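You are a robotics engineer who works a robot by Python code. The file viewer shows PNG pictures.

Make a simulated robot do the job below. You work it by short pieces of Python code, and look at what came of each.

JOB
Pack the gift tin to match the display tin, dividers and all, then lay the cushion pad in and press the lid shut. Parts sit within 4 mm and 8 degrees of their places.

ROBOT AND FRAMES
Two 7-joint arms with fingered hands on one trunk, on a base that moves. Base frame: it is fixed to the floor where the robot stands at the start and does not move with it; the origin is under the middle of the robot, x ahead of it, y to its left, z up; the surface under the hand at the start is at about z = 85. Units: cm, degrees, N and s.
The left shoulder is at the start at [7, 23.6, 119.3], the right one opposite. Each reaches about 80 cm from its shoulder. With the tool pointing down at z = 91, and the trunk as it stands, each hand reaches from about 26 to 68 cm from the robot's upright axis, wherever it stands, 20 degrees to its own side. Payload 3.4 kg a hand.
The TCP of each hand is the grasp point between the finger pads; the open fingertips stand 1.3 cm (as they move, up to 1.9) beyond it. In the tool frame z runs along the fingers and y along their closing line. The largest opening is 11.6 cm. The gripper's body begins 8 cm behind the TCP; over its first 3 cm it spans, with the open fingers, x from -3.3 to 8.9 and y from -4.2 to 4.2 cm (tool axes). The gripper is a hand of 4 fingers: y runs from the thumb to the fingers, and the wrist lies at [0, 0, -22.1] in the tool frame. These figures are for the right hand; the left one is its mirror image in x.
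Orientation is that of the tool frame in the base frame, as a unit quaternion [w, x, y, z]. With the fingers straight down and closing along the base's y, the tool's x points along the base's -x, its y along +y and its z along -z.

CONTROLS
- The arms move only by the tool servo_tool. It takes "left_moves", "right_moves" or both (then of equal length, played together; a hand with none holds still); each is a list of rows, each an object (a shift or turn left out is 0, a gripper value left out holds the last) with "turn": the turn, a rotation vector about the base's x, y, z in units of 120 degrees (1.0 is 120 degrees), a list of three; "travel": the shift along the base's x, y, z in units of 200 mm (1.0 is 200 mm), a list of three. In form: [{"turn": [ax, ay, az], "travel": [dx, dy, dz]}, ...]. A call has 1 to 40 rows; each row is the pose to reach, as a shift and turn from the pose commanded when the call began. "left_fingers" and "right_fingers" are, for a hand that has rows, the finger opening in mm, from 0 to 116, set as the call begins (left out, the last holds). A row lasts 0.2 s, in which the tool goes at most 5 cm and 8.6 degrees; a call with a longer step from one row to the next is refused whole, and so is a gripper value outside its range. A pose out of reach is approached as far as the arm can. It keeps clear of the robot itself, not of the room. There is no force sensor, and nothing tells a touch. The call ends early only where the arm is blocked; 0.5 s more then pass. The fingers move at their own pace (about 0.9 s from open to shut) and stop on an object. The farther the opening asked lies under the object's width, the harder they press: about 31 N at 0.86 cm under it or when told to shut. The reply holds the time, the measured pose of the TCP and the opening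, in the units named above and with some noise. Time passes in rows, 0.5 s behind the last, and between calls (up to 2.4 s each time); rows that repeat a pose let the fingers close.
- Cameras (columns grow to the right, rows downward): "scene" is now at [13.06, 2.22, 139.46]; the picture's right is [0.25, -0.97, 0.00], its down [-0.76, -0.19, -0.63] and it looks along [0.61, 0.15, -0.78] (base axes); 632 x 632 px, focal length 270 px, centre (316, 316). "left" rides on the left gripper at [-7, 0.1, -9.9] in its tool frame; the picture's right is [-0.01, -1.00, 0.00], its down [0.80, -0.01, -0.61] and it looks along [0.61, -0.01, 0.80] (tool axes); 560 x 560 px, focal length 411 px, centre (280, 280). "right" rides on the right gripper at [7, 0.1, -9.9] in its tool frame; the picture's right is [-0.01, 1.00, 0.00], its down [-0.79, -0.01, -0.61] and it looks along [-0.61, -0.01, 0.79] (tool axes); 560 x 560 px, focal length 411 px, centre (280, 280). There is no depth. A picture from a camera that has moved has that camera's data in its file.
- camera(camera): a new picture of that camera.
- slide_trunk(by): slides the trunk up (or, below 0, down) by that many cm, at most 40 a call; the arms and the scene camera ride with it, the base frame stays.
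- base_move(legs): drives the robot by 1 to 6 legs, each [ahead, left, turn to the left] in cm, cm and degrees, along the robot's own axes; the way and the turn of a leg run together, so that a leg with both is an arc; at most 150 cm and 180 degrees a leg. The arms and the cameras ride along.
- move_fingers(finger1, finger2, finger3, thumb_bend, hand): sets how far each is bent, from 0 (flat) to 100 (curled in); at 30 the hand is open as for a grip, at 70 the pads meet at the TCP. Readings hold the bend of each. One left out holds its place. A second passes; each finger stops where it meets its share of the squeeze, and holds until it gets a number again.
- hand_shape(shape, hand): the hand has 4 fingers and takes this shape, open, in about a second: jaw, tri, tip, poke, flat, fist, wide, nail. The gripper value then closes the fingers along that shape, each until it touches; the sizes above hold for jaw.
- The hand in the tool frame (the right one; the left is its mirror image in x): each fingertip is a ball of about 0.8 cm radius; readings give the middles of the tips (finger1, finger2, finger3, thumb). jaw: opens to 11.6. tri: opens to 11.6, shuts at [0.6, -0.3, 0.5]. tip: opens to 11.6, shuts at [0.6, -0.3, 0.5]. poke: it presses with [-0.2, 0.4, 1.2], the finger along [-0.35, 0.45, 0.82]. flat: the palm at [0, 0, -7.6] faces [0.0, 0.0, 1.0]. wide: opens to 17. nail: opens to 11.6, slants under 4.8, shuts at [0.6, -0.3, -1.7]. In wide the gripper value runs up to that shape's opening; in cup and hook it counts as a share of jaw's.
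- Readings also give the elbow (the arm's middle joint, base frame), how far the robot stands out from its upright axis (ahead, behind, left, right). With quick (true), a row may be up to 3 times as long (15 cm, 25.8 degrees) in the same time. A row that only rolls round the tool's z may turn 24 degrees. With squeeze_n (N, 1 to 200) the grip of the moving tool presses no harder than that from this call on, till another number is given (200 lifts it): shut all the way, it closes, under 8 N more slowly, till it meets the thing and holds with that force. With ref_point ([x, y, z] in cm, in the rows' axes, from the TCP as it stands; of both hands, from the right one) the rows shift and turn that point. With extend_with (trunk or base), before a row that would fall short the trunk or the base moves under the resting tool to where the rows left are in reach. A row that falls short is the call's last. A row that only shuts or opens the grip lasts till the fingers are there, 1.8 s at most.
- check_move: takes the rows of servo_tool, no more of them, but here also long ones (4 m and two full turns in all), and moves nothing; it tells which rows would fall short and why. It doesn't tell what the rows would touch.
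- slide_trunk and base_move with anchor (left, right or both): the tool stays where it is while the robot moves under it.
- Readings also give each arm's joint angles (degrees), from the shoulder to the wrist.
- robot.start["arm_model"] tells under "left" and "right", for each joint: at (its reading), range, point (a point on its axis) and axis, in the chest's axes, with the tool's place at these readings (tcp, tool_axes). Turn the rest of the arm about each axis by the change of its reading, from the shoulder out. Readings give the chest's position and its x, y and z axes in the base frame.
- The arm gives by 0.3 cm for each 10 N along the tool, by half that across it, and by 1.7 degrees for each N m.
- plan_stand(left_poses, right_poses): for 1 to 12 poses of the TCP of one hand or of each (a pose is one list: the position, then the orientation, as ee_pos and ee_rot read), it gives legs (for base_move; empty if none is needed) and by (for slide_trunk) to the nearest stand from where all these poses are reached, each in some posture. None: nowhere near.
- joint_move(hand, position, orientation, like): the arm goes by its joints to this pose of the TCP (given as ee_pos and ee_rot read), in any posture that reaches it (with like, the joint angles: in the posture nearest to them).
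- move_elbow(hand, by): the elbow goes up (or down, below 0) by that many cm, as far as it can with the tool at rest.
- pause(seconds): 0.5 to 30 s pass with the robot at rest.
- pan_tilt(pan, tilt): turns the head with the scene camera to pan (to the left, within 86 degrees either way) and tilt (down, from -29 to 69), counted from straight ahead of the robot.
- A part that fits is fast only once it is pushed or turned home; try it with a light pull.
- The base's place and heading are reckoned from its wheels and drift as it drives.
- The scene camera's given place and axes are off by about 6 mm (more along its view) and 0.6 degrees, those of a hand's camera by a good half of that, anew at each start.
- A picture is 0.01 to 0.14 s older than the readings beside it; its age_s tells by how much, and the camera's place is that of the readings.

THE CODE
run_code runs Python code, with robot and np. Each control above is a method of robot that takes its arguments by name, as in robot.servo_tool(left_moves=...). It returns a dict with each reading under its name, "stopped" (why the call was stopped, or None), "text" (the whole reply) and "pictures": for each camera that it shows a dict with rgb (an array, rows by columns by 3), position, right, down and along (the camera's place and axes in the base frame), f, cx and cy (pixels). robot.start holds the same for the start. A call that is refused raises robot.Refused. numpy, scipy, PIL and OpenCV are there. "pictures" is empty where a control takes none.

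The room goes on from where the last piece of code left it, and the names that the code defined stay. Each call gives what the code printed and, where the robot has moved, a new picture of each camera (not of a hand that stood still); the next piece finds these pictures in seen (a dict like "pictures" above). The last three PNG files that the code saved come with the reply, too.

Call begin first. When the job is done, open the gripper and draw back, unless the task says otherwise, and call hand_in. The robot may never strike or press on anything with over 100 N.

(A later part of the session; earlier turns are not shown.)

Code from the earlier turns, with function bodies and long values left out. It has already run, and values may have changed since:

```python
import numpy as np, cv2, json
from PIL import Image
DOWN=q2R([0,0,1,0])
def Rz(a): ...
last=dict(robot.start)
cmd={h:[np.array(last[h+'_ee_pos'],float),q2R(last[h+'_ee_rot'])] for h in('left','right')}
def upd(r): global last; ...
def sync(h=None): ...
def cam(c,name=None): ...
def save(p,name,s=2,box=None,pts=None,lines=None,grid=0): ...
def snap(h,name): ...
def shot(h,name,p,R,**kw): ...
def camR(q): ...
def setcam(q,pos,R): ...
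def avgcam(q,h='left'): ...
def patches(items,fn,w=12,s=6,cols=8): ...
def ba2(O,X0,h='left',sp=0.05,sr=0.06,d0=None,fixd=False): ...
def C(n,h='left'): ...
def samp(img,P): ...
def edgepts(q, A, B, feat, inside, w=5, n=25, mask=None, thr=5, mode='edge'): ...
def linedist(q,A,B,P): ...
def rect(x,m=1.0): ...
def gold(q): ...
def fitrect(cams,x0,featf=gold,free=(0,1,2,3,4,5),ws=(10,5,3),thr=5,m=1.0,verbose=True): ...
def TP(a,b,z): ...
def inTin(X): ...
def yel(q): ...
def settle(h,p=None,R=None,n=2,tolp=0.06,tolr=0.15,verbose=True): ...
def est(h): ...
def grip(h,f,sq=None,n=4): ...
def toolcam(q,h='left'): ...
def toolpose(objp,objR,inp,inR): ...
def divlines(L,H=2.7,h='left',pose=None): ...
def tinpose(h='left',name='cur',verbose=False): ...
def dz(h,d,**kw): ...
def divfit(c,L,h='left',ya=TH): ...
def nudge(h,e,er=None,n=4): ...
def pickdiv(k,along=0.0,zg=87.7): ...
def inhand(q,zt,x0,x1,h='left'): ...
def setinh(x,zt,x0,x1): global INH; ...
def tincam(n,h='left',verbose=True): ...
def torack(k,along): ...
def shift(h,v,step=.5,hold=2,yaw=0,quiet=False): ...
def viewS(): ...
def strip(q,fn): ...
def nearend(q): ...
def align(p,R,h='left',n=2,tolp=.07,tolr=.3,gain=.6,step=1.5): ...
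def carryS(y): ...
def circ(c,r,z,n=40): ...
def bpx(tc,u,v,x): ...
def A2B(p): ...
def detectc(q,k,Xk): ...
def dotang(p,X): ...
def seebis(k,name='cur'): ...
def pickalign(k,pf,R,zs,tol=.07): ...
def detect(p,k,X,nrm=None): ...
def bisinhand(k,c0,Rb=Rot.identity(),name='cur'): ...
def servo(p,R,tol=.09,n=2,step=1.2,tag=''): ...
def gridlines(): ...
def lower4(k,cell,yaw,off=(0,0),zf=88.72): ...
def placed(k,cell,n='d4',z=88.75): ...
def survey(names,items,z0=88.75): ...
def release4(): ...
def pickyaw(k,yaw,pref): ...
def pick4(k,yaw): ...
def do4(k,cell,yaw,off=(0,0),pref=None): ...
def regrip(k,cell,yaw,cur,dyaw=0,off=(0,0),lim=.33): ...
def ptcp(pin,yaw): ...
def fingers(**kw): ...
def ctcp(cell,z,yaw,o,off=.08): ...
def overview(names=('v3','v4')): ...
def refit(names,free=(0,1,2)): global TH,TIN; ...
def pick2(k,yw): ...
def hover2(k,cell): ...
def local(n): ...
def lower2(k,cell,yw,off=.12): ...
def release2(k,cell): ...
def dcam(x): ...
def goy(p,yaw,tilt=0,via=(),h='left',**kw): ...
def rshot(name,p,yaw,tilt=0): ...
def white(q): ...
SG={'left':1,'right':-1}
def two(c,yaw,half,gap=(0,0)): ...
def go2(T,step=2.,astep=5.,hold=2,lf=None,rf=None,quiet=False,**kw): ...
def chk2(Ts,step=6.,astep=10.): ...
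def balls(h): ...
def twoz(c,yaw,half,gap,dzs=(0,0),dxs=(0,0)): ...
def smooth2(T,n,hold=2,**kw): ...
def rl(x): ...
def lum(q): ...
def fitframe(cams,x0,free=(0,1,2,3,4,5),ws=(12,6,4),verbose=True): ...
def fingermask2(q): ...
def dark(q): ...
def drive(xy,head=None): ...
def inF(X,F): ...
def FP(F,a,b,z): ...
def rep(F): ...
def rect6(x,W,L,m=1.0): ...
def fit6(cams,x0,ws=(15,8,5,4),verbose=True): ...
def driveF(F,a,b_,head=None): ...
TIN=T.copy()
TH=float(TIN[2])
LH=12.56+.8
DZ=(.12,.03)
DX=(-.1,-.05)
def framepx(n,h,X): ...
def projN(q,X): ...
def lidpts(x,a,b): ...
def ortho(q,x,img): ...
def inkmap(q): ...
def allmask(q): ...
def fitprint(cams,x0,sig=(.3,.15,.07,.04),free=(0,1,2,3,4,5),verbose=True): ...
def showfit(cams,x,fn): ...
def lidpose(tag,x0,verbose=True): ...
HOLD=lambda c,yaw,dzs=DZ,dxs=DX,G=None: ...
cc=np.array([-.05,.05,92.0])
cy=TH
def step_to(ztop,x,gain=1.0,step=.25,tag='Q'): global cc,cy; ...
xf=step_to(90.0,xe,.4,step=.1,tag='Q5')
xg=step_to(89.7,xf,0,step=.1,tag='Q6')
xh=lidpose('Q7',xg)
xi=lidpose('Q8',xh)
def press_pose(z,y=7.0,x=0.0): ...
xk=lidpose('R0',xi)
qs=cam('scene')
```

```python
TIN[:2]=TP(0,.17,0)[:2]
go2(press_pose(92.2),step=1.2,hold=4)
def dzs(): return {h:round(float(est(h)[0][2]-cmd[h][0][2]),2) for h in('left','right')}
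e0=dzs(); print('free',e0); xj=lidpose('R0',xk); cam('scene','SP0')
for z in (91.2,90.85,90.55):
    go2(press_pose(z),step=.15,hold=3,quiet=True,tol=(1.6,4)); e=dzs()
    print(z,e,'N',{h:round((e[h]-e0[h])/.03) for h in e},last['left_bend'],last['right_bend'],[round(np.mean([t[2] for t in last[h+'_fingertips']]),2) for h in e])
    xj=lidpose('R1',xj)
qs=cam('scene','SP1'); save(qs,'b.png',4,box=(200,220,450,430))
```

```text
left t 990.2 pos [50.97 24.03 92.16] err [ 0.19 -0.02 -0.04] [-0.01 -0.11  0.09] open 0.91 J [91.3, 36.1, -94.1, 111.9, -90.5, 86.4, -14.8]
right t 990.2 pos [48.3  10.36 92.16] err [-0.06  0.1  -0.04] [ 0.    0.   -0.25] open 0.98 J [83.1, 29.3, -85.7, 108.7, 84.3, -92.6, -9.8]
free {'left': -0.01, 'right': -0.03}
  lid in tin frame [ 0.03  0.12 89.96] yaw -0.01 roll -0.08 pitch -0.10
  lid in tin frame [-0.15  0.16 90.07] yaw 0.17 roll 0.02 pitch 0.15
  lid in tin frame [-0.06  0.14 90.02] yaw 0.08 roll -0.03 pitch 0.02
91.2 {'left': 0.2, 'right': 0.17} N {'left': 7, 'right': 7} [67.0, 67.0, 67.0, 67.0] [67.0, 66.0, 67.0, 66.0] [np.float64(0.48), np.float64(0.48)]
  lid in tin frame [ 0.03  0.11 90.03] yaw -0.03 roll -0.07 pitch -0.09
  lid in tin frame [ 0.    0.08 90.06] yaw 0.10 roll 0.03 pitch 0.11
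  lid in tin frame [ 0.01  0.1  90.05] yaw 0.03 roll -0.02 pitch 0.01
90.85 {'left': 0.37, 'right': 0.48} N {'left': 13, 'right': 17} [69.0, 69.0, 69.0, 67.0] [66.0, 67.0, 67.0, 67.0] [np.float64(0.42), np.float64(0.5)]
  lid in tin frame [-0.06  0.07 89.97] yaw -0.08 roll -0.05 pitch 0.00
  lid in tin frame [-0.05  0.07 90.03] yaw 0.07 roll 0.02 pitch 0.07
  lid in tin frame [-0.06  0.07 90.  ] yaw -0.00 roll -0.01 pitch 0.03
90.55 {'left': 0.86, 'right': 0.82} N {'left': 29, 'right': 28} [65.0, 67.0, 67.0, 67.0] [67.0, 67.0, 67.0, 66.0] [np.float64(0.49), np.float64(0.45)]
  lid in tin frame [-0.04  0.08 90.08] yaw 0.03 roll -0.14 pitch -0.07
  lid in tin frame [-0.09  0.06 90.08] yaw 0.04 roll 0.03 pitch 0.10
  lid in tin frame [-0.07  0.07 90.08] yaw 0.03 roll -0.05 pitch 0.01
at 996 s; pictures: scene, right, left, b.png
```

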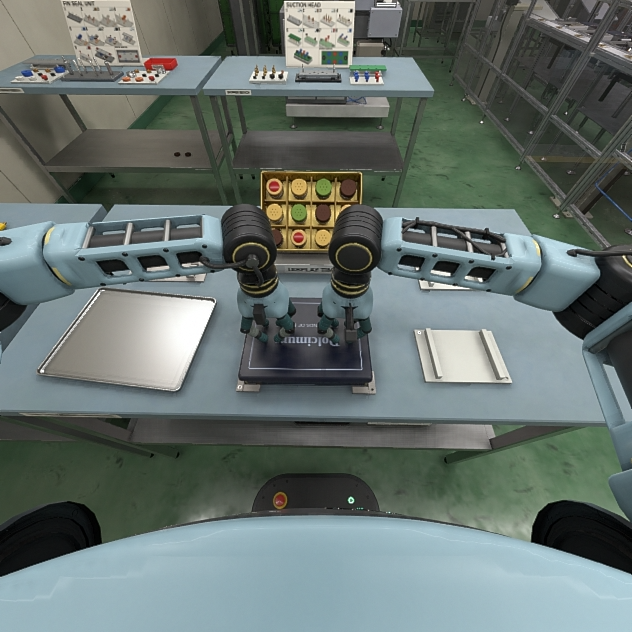

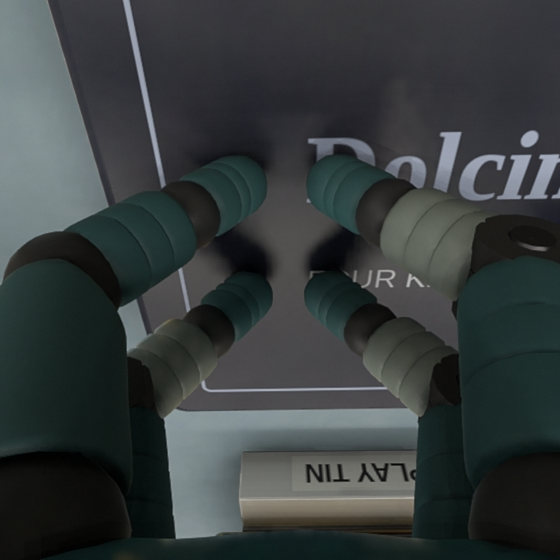

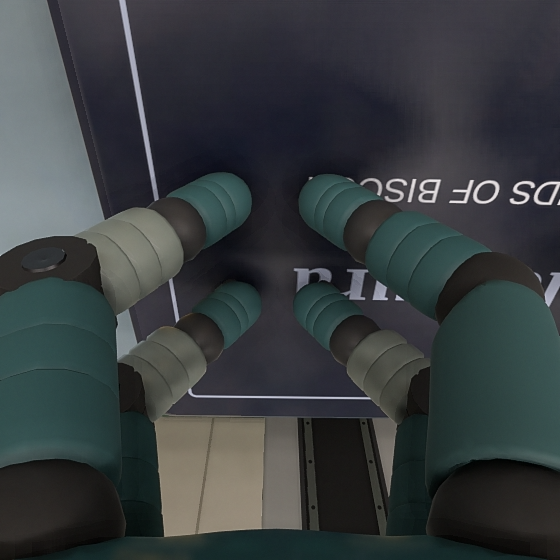

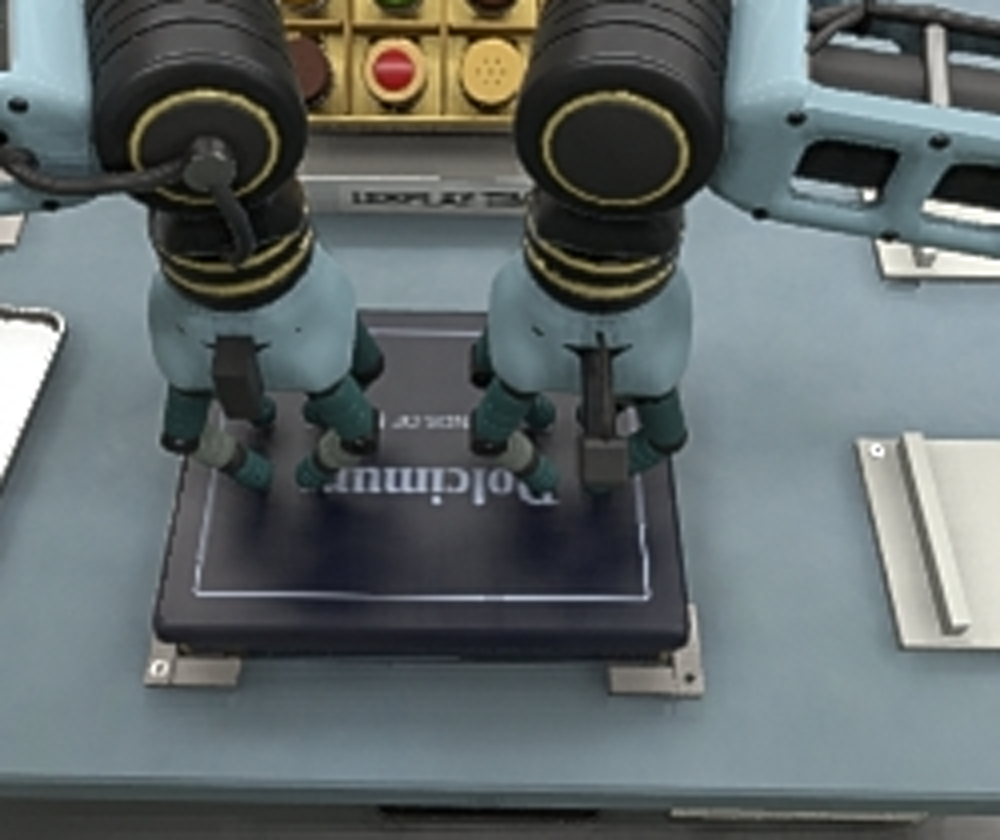

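```python
go2(press_pose(92.5),step=.4,hold=1,quiet=True,tol=(1.6,4))
go2(press_pose(99,9),step=2,hold=3,lf=59,rf=59)
xm=lidpose('R2',xj)
driveF(TIN,-55,-1)
upd(robot.pan_tilt(pan=0,tilt=45))
go2(two(TP(0,0,98),TH,LH,(.6,.6)),step=2.5,hold=3)
upd(robot.slide_trunk(by=-4)); sync(); print(last['chest position'],last['left_elbow'],last['right_elbow'])
xm=lidpose('R3',xm)
qs=cam('scene','SP2'); save(qs,'b.png',5,box=(200,250,440,420),grid=20)
```

```text
left t 998.8 pos [51.25 26.04 99.04] err [0.12 0.02 0.04] [-0.01 -0.11  0.32] open 5.85 J [96.8, 40.1, -88.2, 113.1, -83.1, 93.5, -17.3]
right t 998.8 pos [47.9   8.39 98.96] err [-0.11  0.1  -0.04] [ 0.1  -0.12 -0.36] open 5.84 J [88.8, 32.8, -79.7, 110.9, 92.2, -99.2, -10.7]
  lid in tin frame [-0.04  0.07 90.07] yaw 0.10 roll -0.02 pitch -0.08
  lid in tin frame [ 0.    0.15 90.06] yaw 0.09 roll 0.09 pitch 0.02
  lid in tin frame [-0.02  0.11 90.06] yaw 0.09 roll 0.04 pitch -0.03
[-5.27, 25.51, -9.4] None
at [-55.46  -1.25   0.  ] 0.5617035811247302 None
left t 1003.8 pos [51.42 27.6  99.66] err [0.03 0.07 0.07] [-0.14 -0.09 -0.24] open 5.85 J [90.1, 34.3, -81.9, 77.7, -78.6, 85.5, -47.3]
right t 1003.8 pos [47.88  6.76 99.69] err [ 0.13 -0.02  0.1 ] [ 0.14  0.06 -0.02] open 5.84 J [83.7, 31.7, -72.1, 78.1, 94.2, -89.9, -43.3]
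[-4.74, 25.35, 112.33] [31.59, 56.66, 113.05] [20.37, -14.98, 110.64]
  lid in tin frame [-0.25  0.09 90.07] yaw 0.00 roll -0.06 pitch 0.00
  lid in tin frame [-0.31 -0.03 90.09] yaw -0.01 roll 0.04 pitch -0.01
  lid in tin frame [-0.28  0.03 90.08] yaw -0.00 roll -0.01 pitch -0.00
at 1005 s; pictures: scene, right, left, b.png
```

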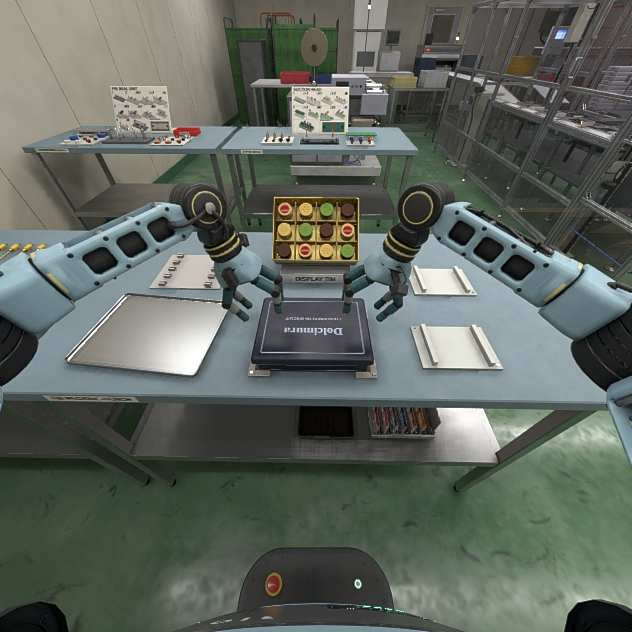

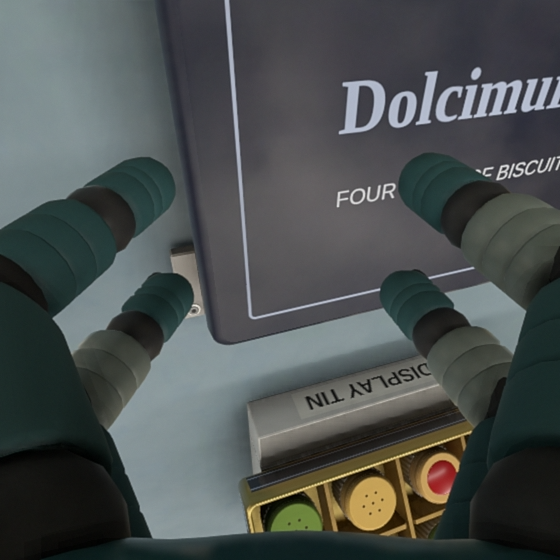

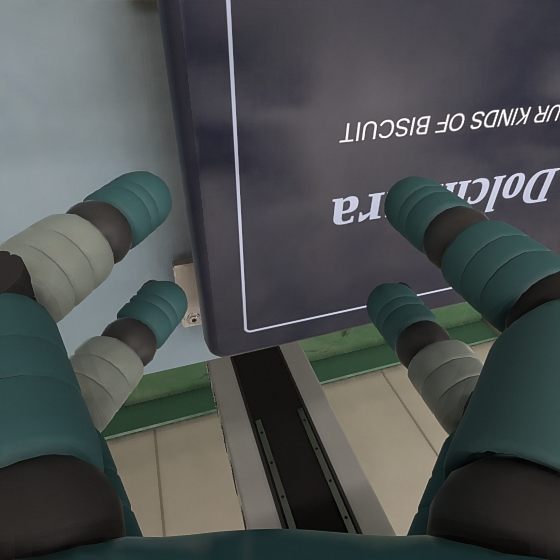

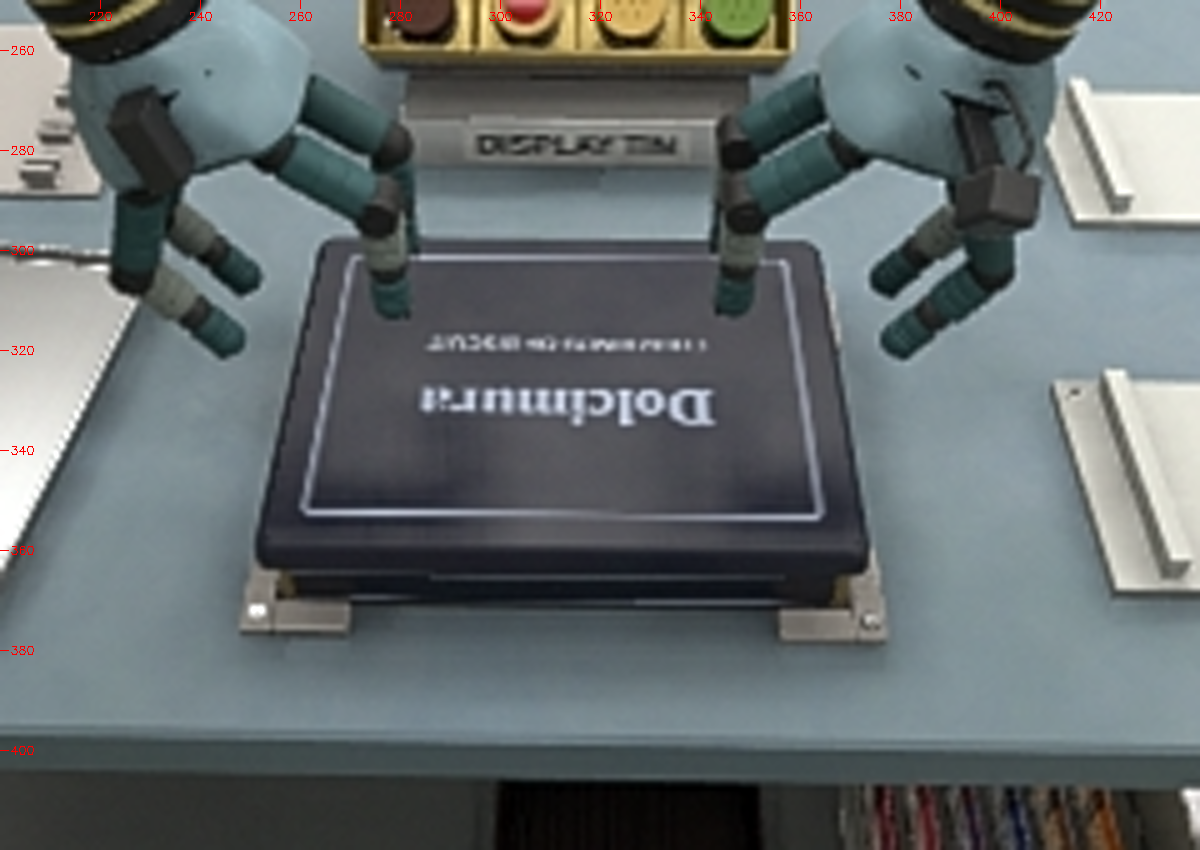

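```python
LF=np.array([xm[0],xm[1],xm[3]]); TIN[:2]=xm[:2]
go2(two(FP(LF,0,0,89.15),LF[2],LH,(.55,.55)),step=1.2,hold=3); rep(LF)
go2(two(FP(LF,0,0,89.15),LF[2],LH,(0,0)),step=.15,hold=2,quiet=True); rep(LF)
GP=(-.4,-.35)
go2(two(FP(LF,0,0,89.15),LF[2],LH,GP),step=.1,hold=4,quiet=True); rep(LF); ea=dzs()
xn=lidpose('T0',xm); s0=cam('scene','SP3')
go2(two(FP(LF,0,0,89.65),LF[2],LH,GP),step=.1,hold=3,quiet=True); eb=dzs(); rep(LF)
xo=lidpose('T1',xn+[0,0,.4,0,0,0]); s1=cam('scene','SP4'); print(ea,eb,s0['position'],s1['position'])
im=np.vstack([cv2.resize(s['rgb'][340:385,240:385],None,fx=8,fy=8,interpolation=cv2.INTER_CUBIC) for s in(s0,s1)])
Image.fromarray((255*(im/255.)**.55).astype(np.uint8)).save('b.png')
for s in(s0,s1): print(np.round(lum(s)[348:378,290:340].mean(1)).astype(int))
```

```text
left t 1006.7 pos [51.21 27.47 90.68] err [ 0.1  -0.08 -0.06] [-0.01  0.1   0.31] open 5.85 J [85.8, 34.7, -84.4, 79.0, -81.0, 79.9, -47.5]
right t 1006.7 pos [47.5   7.02 90.77] err [0.02 0.12 0.03] [ 0.01 -0.03 -0.14] open 5.84 J [79.5, 32.7, -75.1, 79.7, 92.1, -84.1, -43.9]
left [[1.98, 13.75, 89.01], [-1.81, 13.76, 89.04], [-1.76, 6.72, 91.31], [1.87, 6.82, 91.3]] [50.0, 50.0, 50.0, 50.0]
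right [[-1.83, -6.74, 91.39], [1.95, -6.69, 91.41], [1.93, -13.74, 89.17], [-1.74, -13.74, 89.11]] [50.0, 50.0, 50.0, 50.0]
left [[2.03, 13.29, 89.03], [-1.76, 13.29, 89.06], [-1.7, 6.26, 91.33], [1.93, 6.36, 91.32]] [50.0, 50.0, 50.0, 50.0]
right [[-1.86, -6.29, 91.31], [1.92, -6.24, 91.33], [1.9, -13.29, 89.09], [-1.77, -13.3, 89.03]] [50.0, 50.0, 50.0, 50.0]
left [[2.07, 13.27, 89.0], [-1.77, 13.27, 89.05], [-1.7, 6.0, 91.35], [1.93, 6.11, 91.35]] [49.0, 49.0, 50.0, 50.0]
right [[-1.81, -6.79, 90.99], [1.92, -6.84, 91.02], [1.96, -13.13, 89.0], [-1.8, -12.99, 89.06]] [56.0, 56.0, 50.0, 50.0]
  lid in tin frame [ 0.08  0.2  90.  ] yaw -0.07 roll -0.05 pitch -0.05
  lid in tin frame [ 0.03  0.08 90.06] yaw 0.01 roll 0.06 pitch 0.02
  lid in tin frame [ 0.06  0.14 90.03] yaw -0.03 roll 0.01 pitch -0.02
left [[1.98, 12.98, 89.46], [-1.83, 13.06, 89.56], [-1.79, 5.89, 91.73], [1.84, 6.0, 91.72]] [50.0, 50.0, 50.0, 50.0]
right [[-1.8, -6.44, 91.67], [1.96, -6.35, 91.6], [1.96, -13.11, 89.4], [-1.7, -13.11, 89.47]] [54.0, 53.0, 49.0, 49.0]
  lid in tin frame [ 0.07 -0.01 89.99] yaw 0.17 roll -0.04 pitch -0.09
  lid in tin frame [ 0.03  0.03 90.08] yaw 0.16 roll 0.07 pitch 0.02
  lid in tin frame [ 0.05  0.01 90.04] yaw 0.17 roll 0.02 pitch -0.04
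{'left': -0.05, 'right': -0.18} {'left': -0.18, 'right': -0.2} [  8.73  23.13 133.31] [  8.82  23.2  133.3 ]
[ 80  81  80  84 128 109  85  88  89  91  94  64  37  30  30  28  29  66  24  22  21  22  54  41  75  73  77  78  80  85]
[ 79  80  80  80  95 127  84  85  88  89  93  72  41  30  30  28  29  61  24  22  20  24  70  35  75  73  78  78  82  86]
at 1012 s; pictures: scene, right, left, b.png
```

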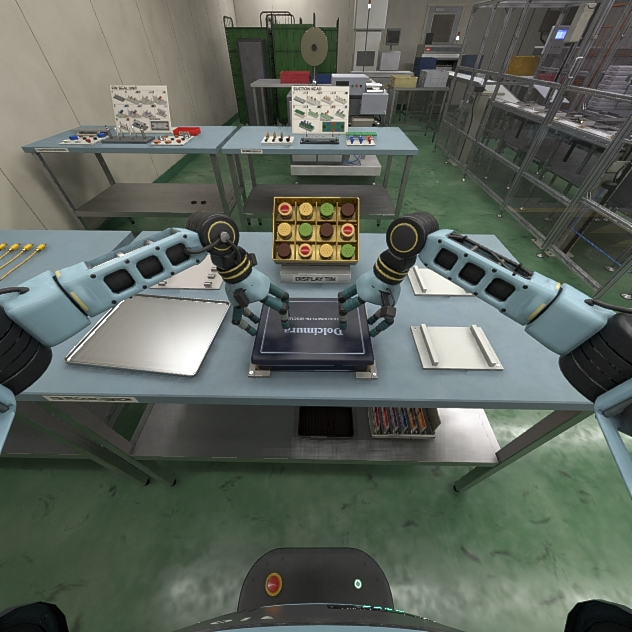

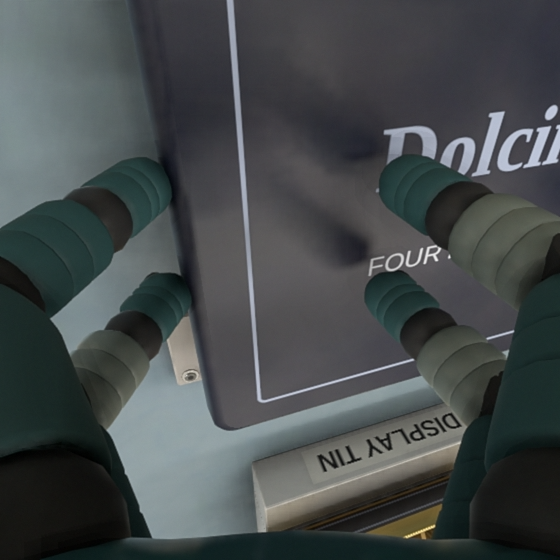

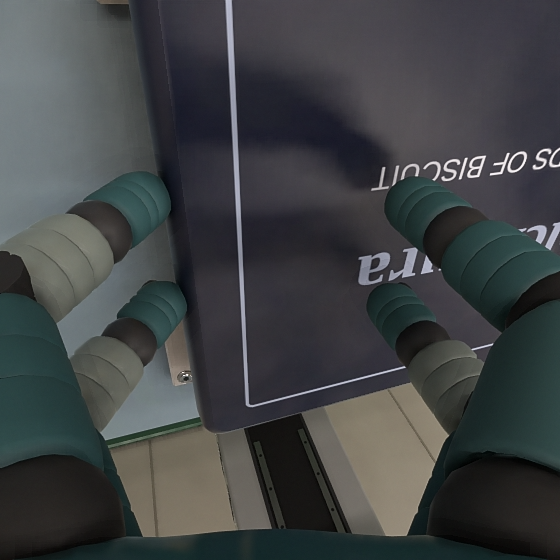

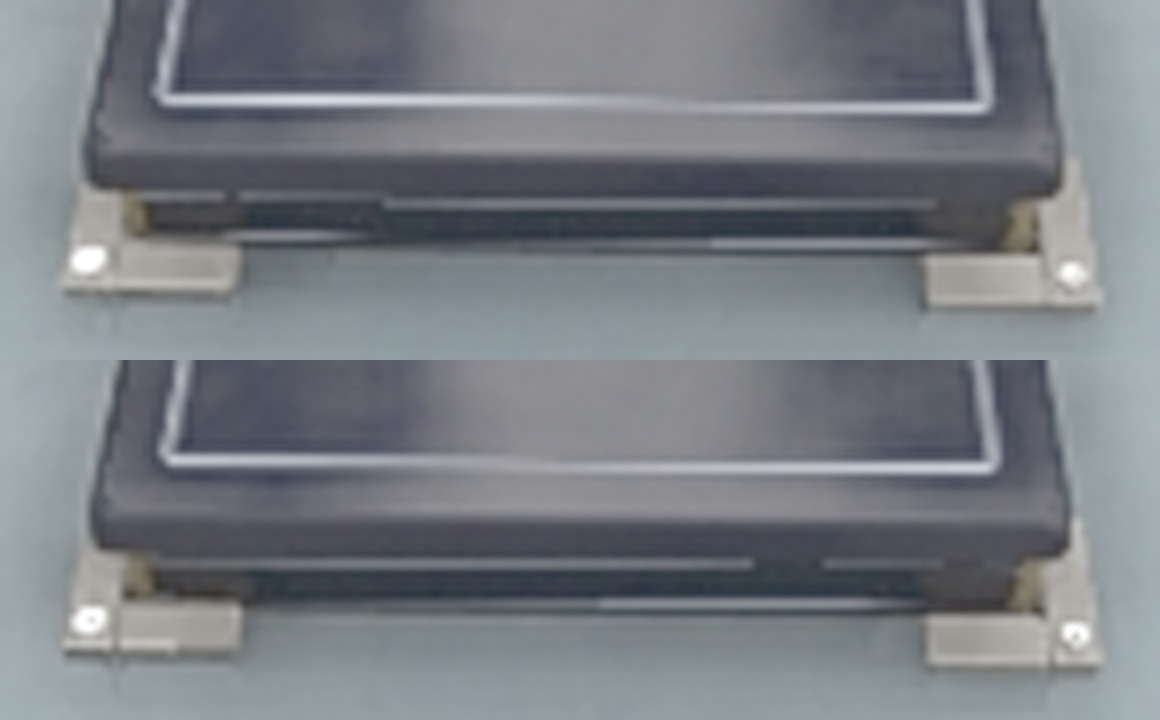

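```python
go2(two(FP(LF,0,0,89.6),LF[2],LH,(.7,.7)),step=.2,hold=2,quiet=True)
go2(two(FP(LF,0,0,96),LF[2],LH,(.7,.7)),step=1.5,hold=1,quiet=True)
go2(press_pose(96,8),step=2,hold=4,lf=10,rf=10)
go2(press_pose(92.2),step=1.2,hold=3,quiet=True); e0=dzs(); xj=lidpose('U0',xo)
go2(press_pose(90.6),step=.15,hold=4,quiet=True,tol=(1.6,4)); e=dzs(); print('N',{h:round((e[h]-e0[h])/.03) for h in e}); xj=lidpose('U1',xj)
go2(press_pose(92.5),step=.4,hold=0,quiet=True,tol=(1.6,4))
go2(press_pose(101,10),step=2,hold=4,lf=90,rf=90); xj=lidpose('U2',xj)
qs=cam('scene'); save(qs,'b.png',5,box=(200,250,440,420))
```

```text
left t 1016.8 pos [50.79 25.12 95.97] err [ 0.11  0.01 -0.03] [-0.1   0.12  0.32] open 1.07 J [96.5, 19.8, -88.6, 70.3, -85.4, 95.3, -39.7]
right t 1016.8 pos [47.98  9.44 96.04] err [0.07 0.09 0.04] [ 0.33 -0.14 -0.02] open 0.95 J [91.8, 17.7, -80.9, 69.9, 88.2, -99.2, -37.0]
  lid in tin frame [ 0.21  0.03 90.05] yaw 0.10 roll -0.02 pitch -0.05
  lid in tin frame [-0.03  0.05 90.06] yaw 0.18 roll 0.03 pitch 0.09
  lid in tin frame [ 0.09  0.04 90.06] yaw 0.14 roll 0.00 pitch 0.02
N {'left': 28, 'right': 26}
  lid in tin frame [ 0.04  0.06 90.01] yaw 0.05 roll -0.03 pitch -0.04
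  lid in tin frame [-0.06 -0.   90.05] yaw 0.14 roll -0.02 pitch 0.12
  lid in tin frame [-0.01  0.03 90.03] yaw 0.09 roll -0.02 pitch 0.04
left t 1025.3 pos [ 51.11  26.94 100.96] err [ 0.08 -0.14 -0.04] [0.12 0.1  0.21] open 9.03 J [100.4, 21.6, -86.3, 69.5, -83.6, 100.4, -41.8]
right t 1025.3 pos [ 47.75   7.37 100.73] err [ 0.18 -0.01 -0.27] [ 0.33 -0.14 -0.02] open 8.96 J [94.6, 19.5, -77.3, 69.4, 89.1, -104.5, -39.0]
  lid in tin frame [ 0.06  0.05 89.92] yaw 0.04 roll -0.01 pitch -0.02
  lid in tin frame [-0.04  0.02 90.04] yaw 0.13 roll 0.10 pitch 0.01
  lid in tin frame [ 0.01  0.04 89.98] yaw 0.08 roll 0.04 pitch -0.00
at 1025 s; pictures: scene, right, left, b.png
```

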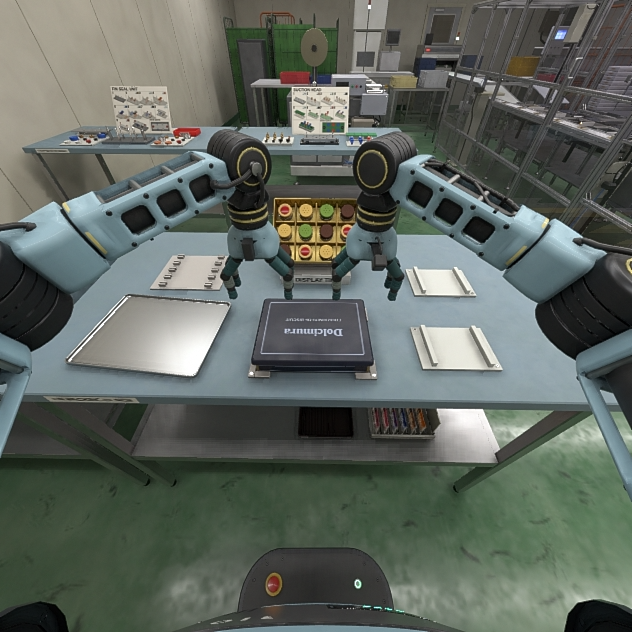

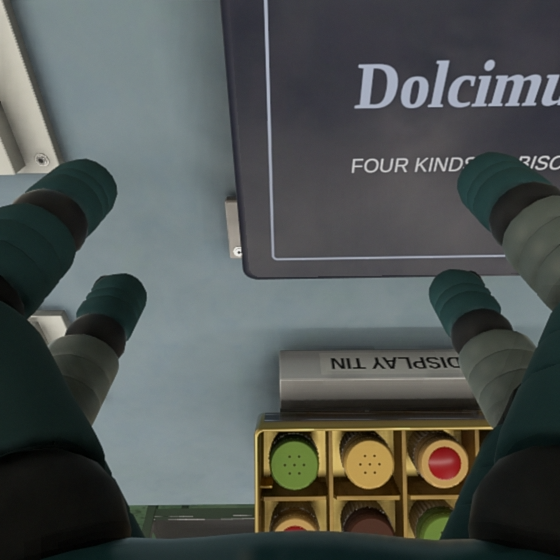

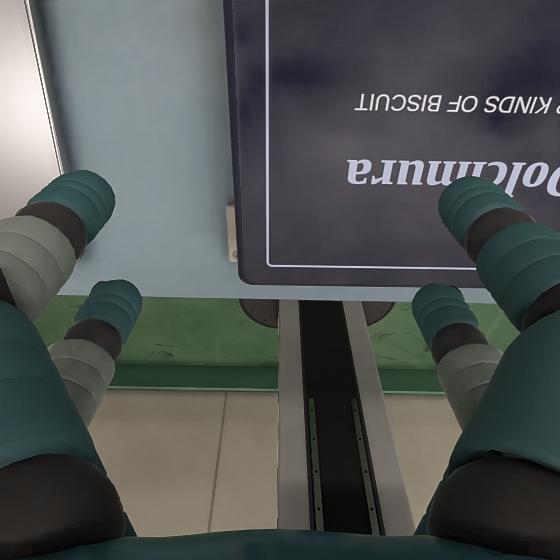

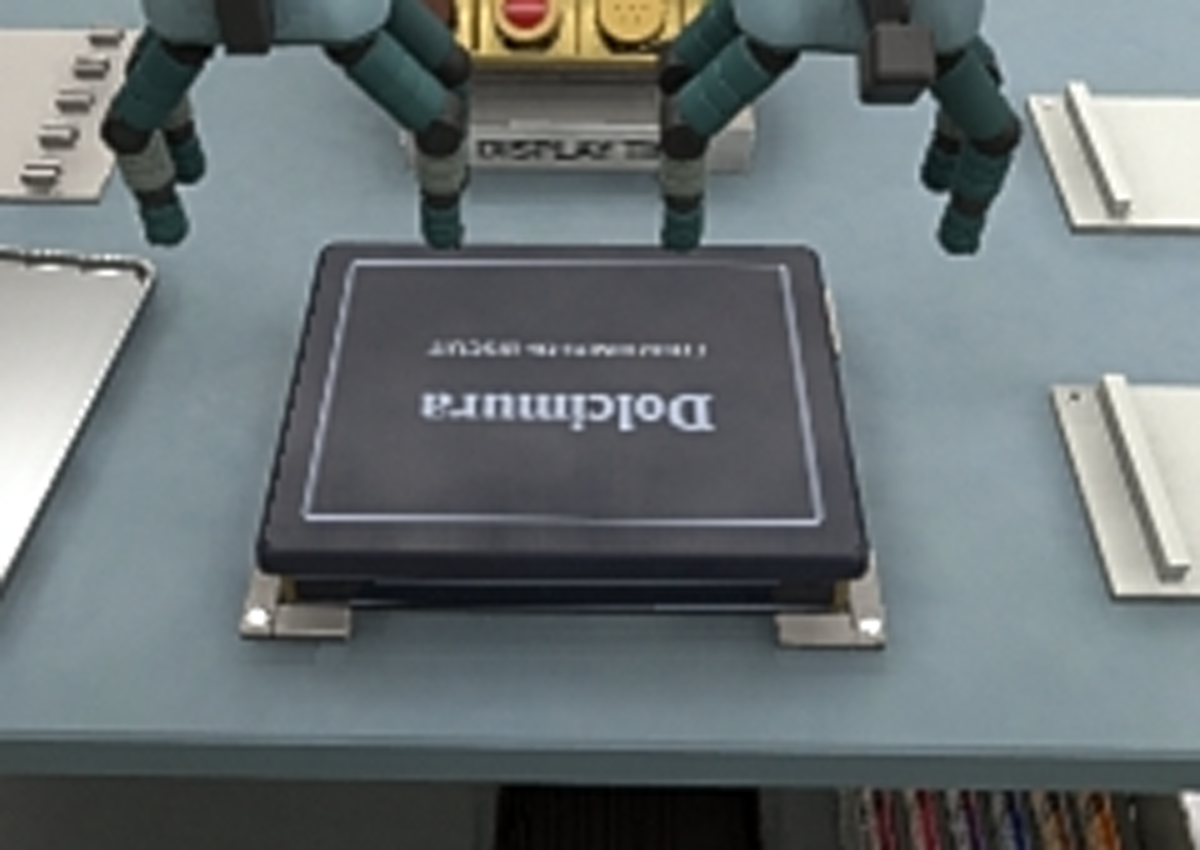

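```python
upd(robot.slide_trunk(by=6)); sync()
go2({h:(TP(-14,SG[h]*22,108),Rz(TH)*DOWN) for h in('left','right')},step=3,hold=3,lf=116,rf=116)
upd(robot.pause(seconds=2))
qs=cam('scene'); save(qs,'a.png',2); save(qs,'b.png',5,box=(200,200,440,420))
print(last['stopped'],last['left_opening'],last['right_opening'])
```

```text
left t 1029.1 pos [ 39.37  41.47 107.82] err [ 0.06  0.15 -0.18] [-0.12 -0.1  -0.25] open 11.61 J [100.7, 60.7, -81.7, 115.7, -77.6, 103.2, -34.2]
right t 1029.1 pos [ 31.7   -1.78 108.11] err [-0.    0.24  0.11] [-0.22  0.13 -0.02] open 11.55 J [96.0, 57.4, -75.5, 116.5, 101.9, -106.0, -28.0]
None 11.61 11.55
at 1031 s; pictures: scene, right, left, a.png, b.png
```

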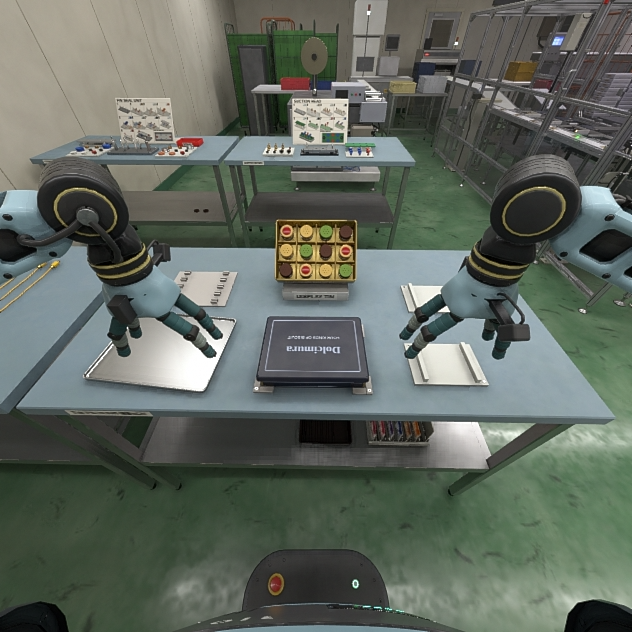

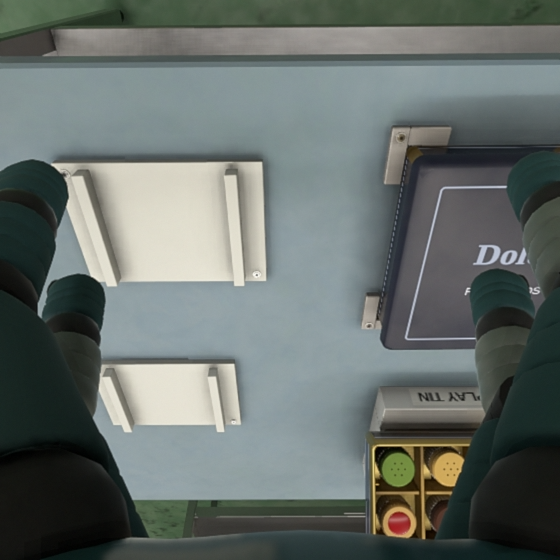

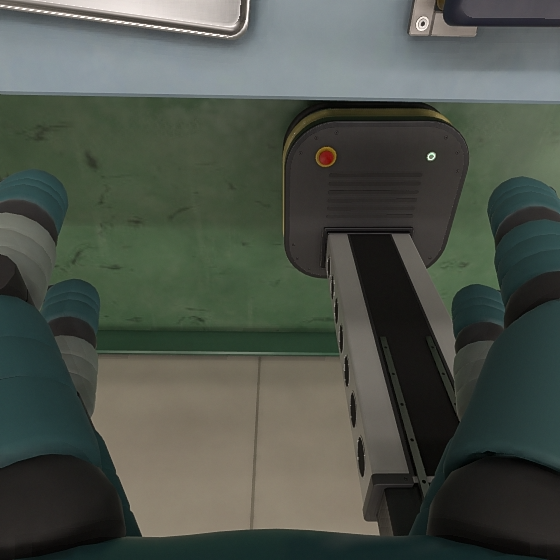

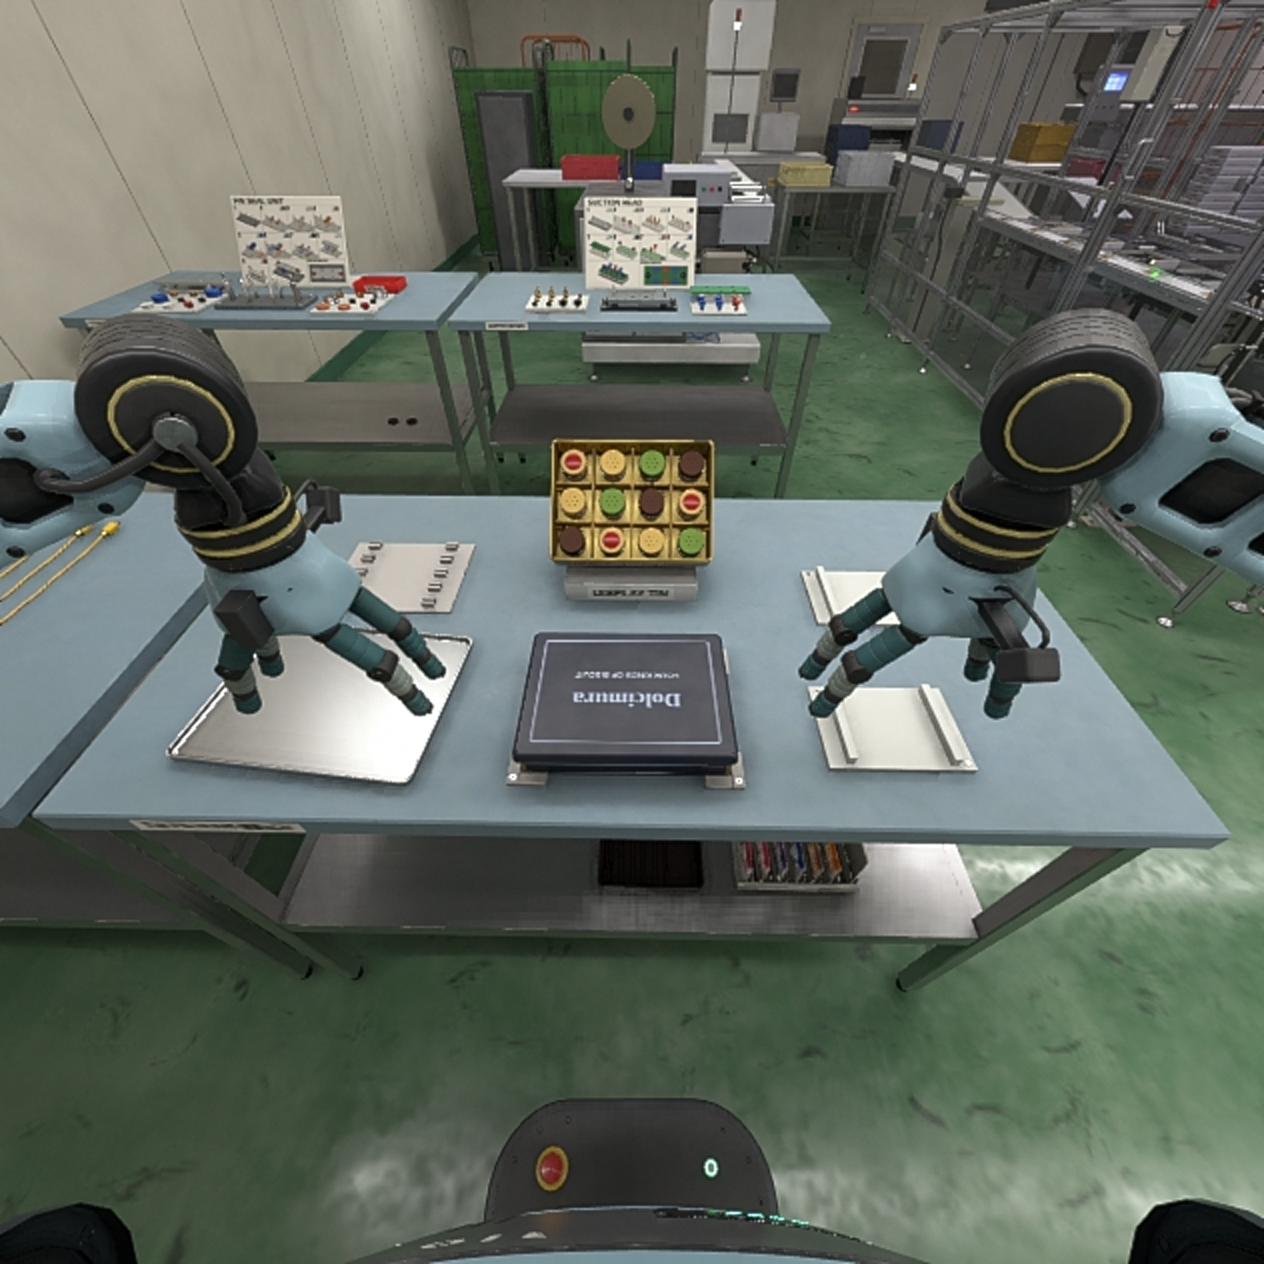

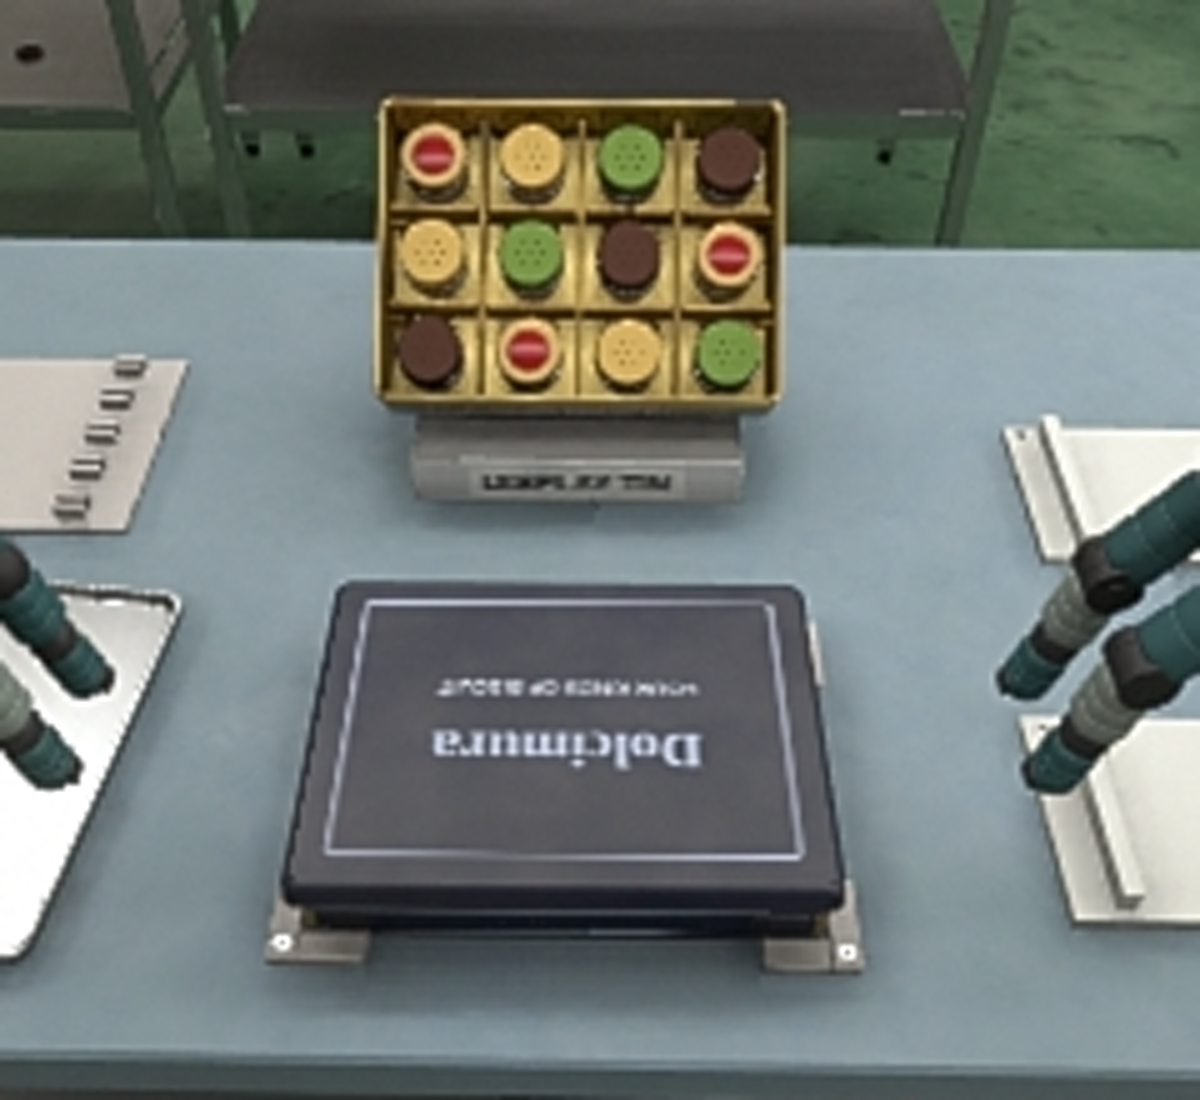

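Request:
hand_in()

```text
Handed in.
```

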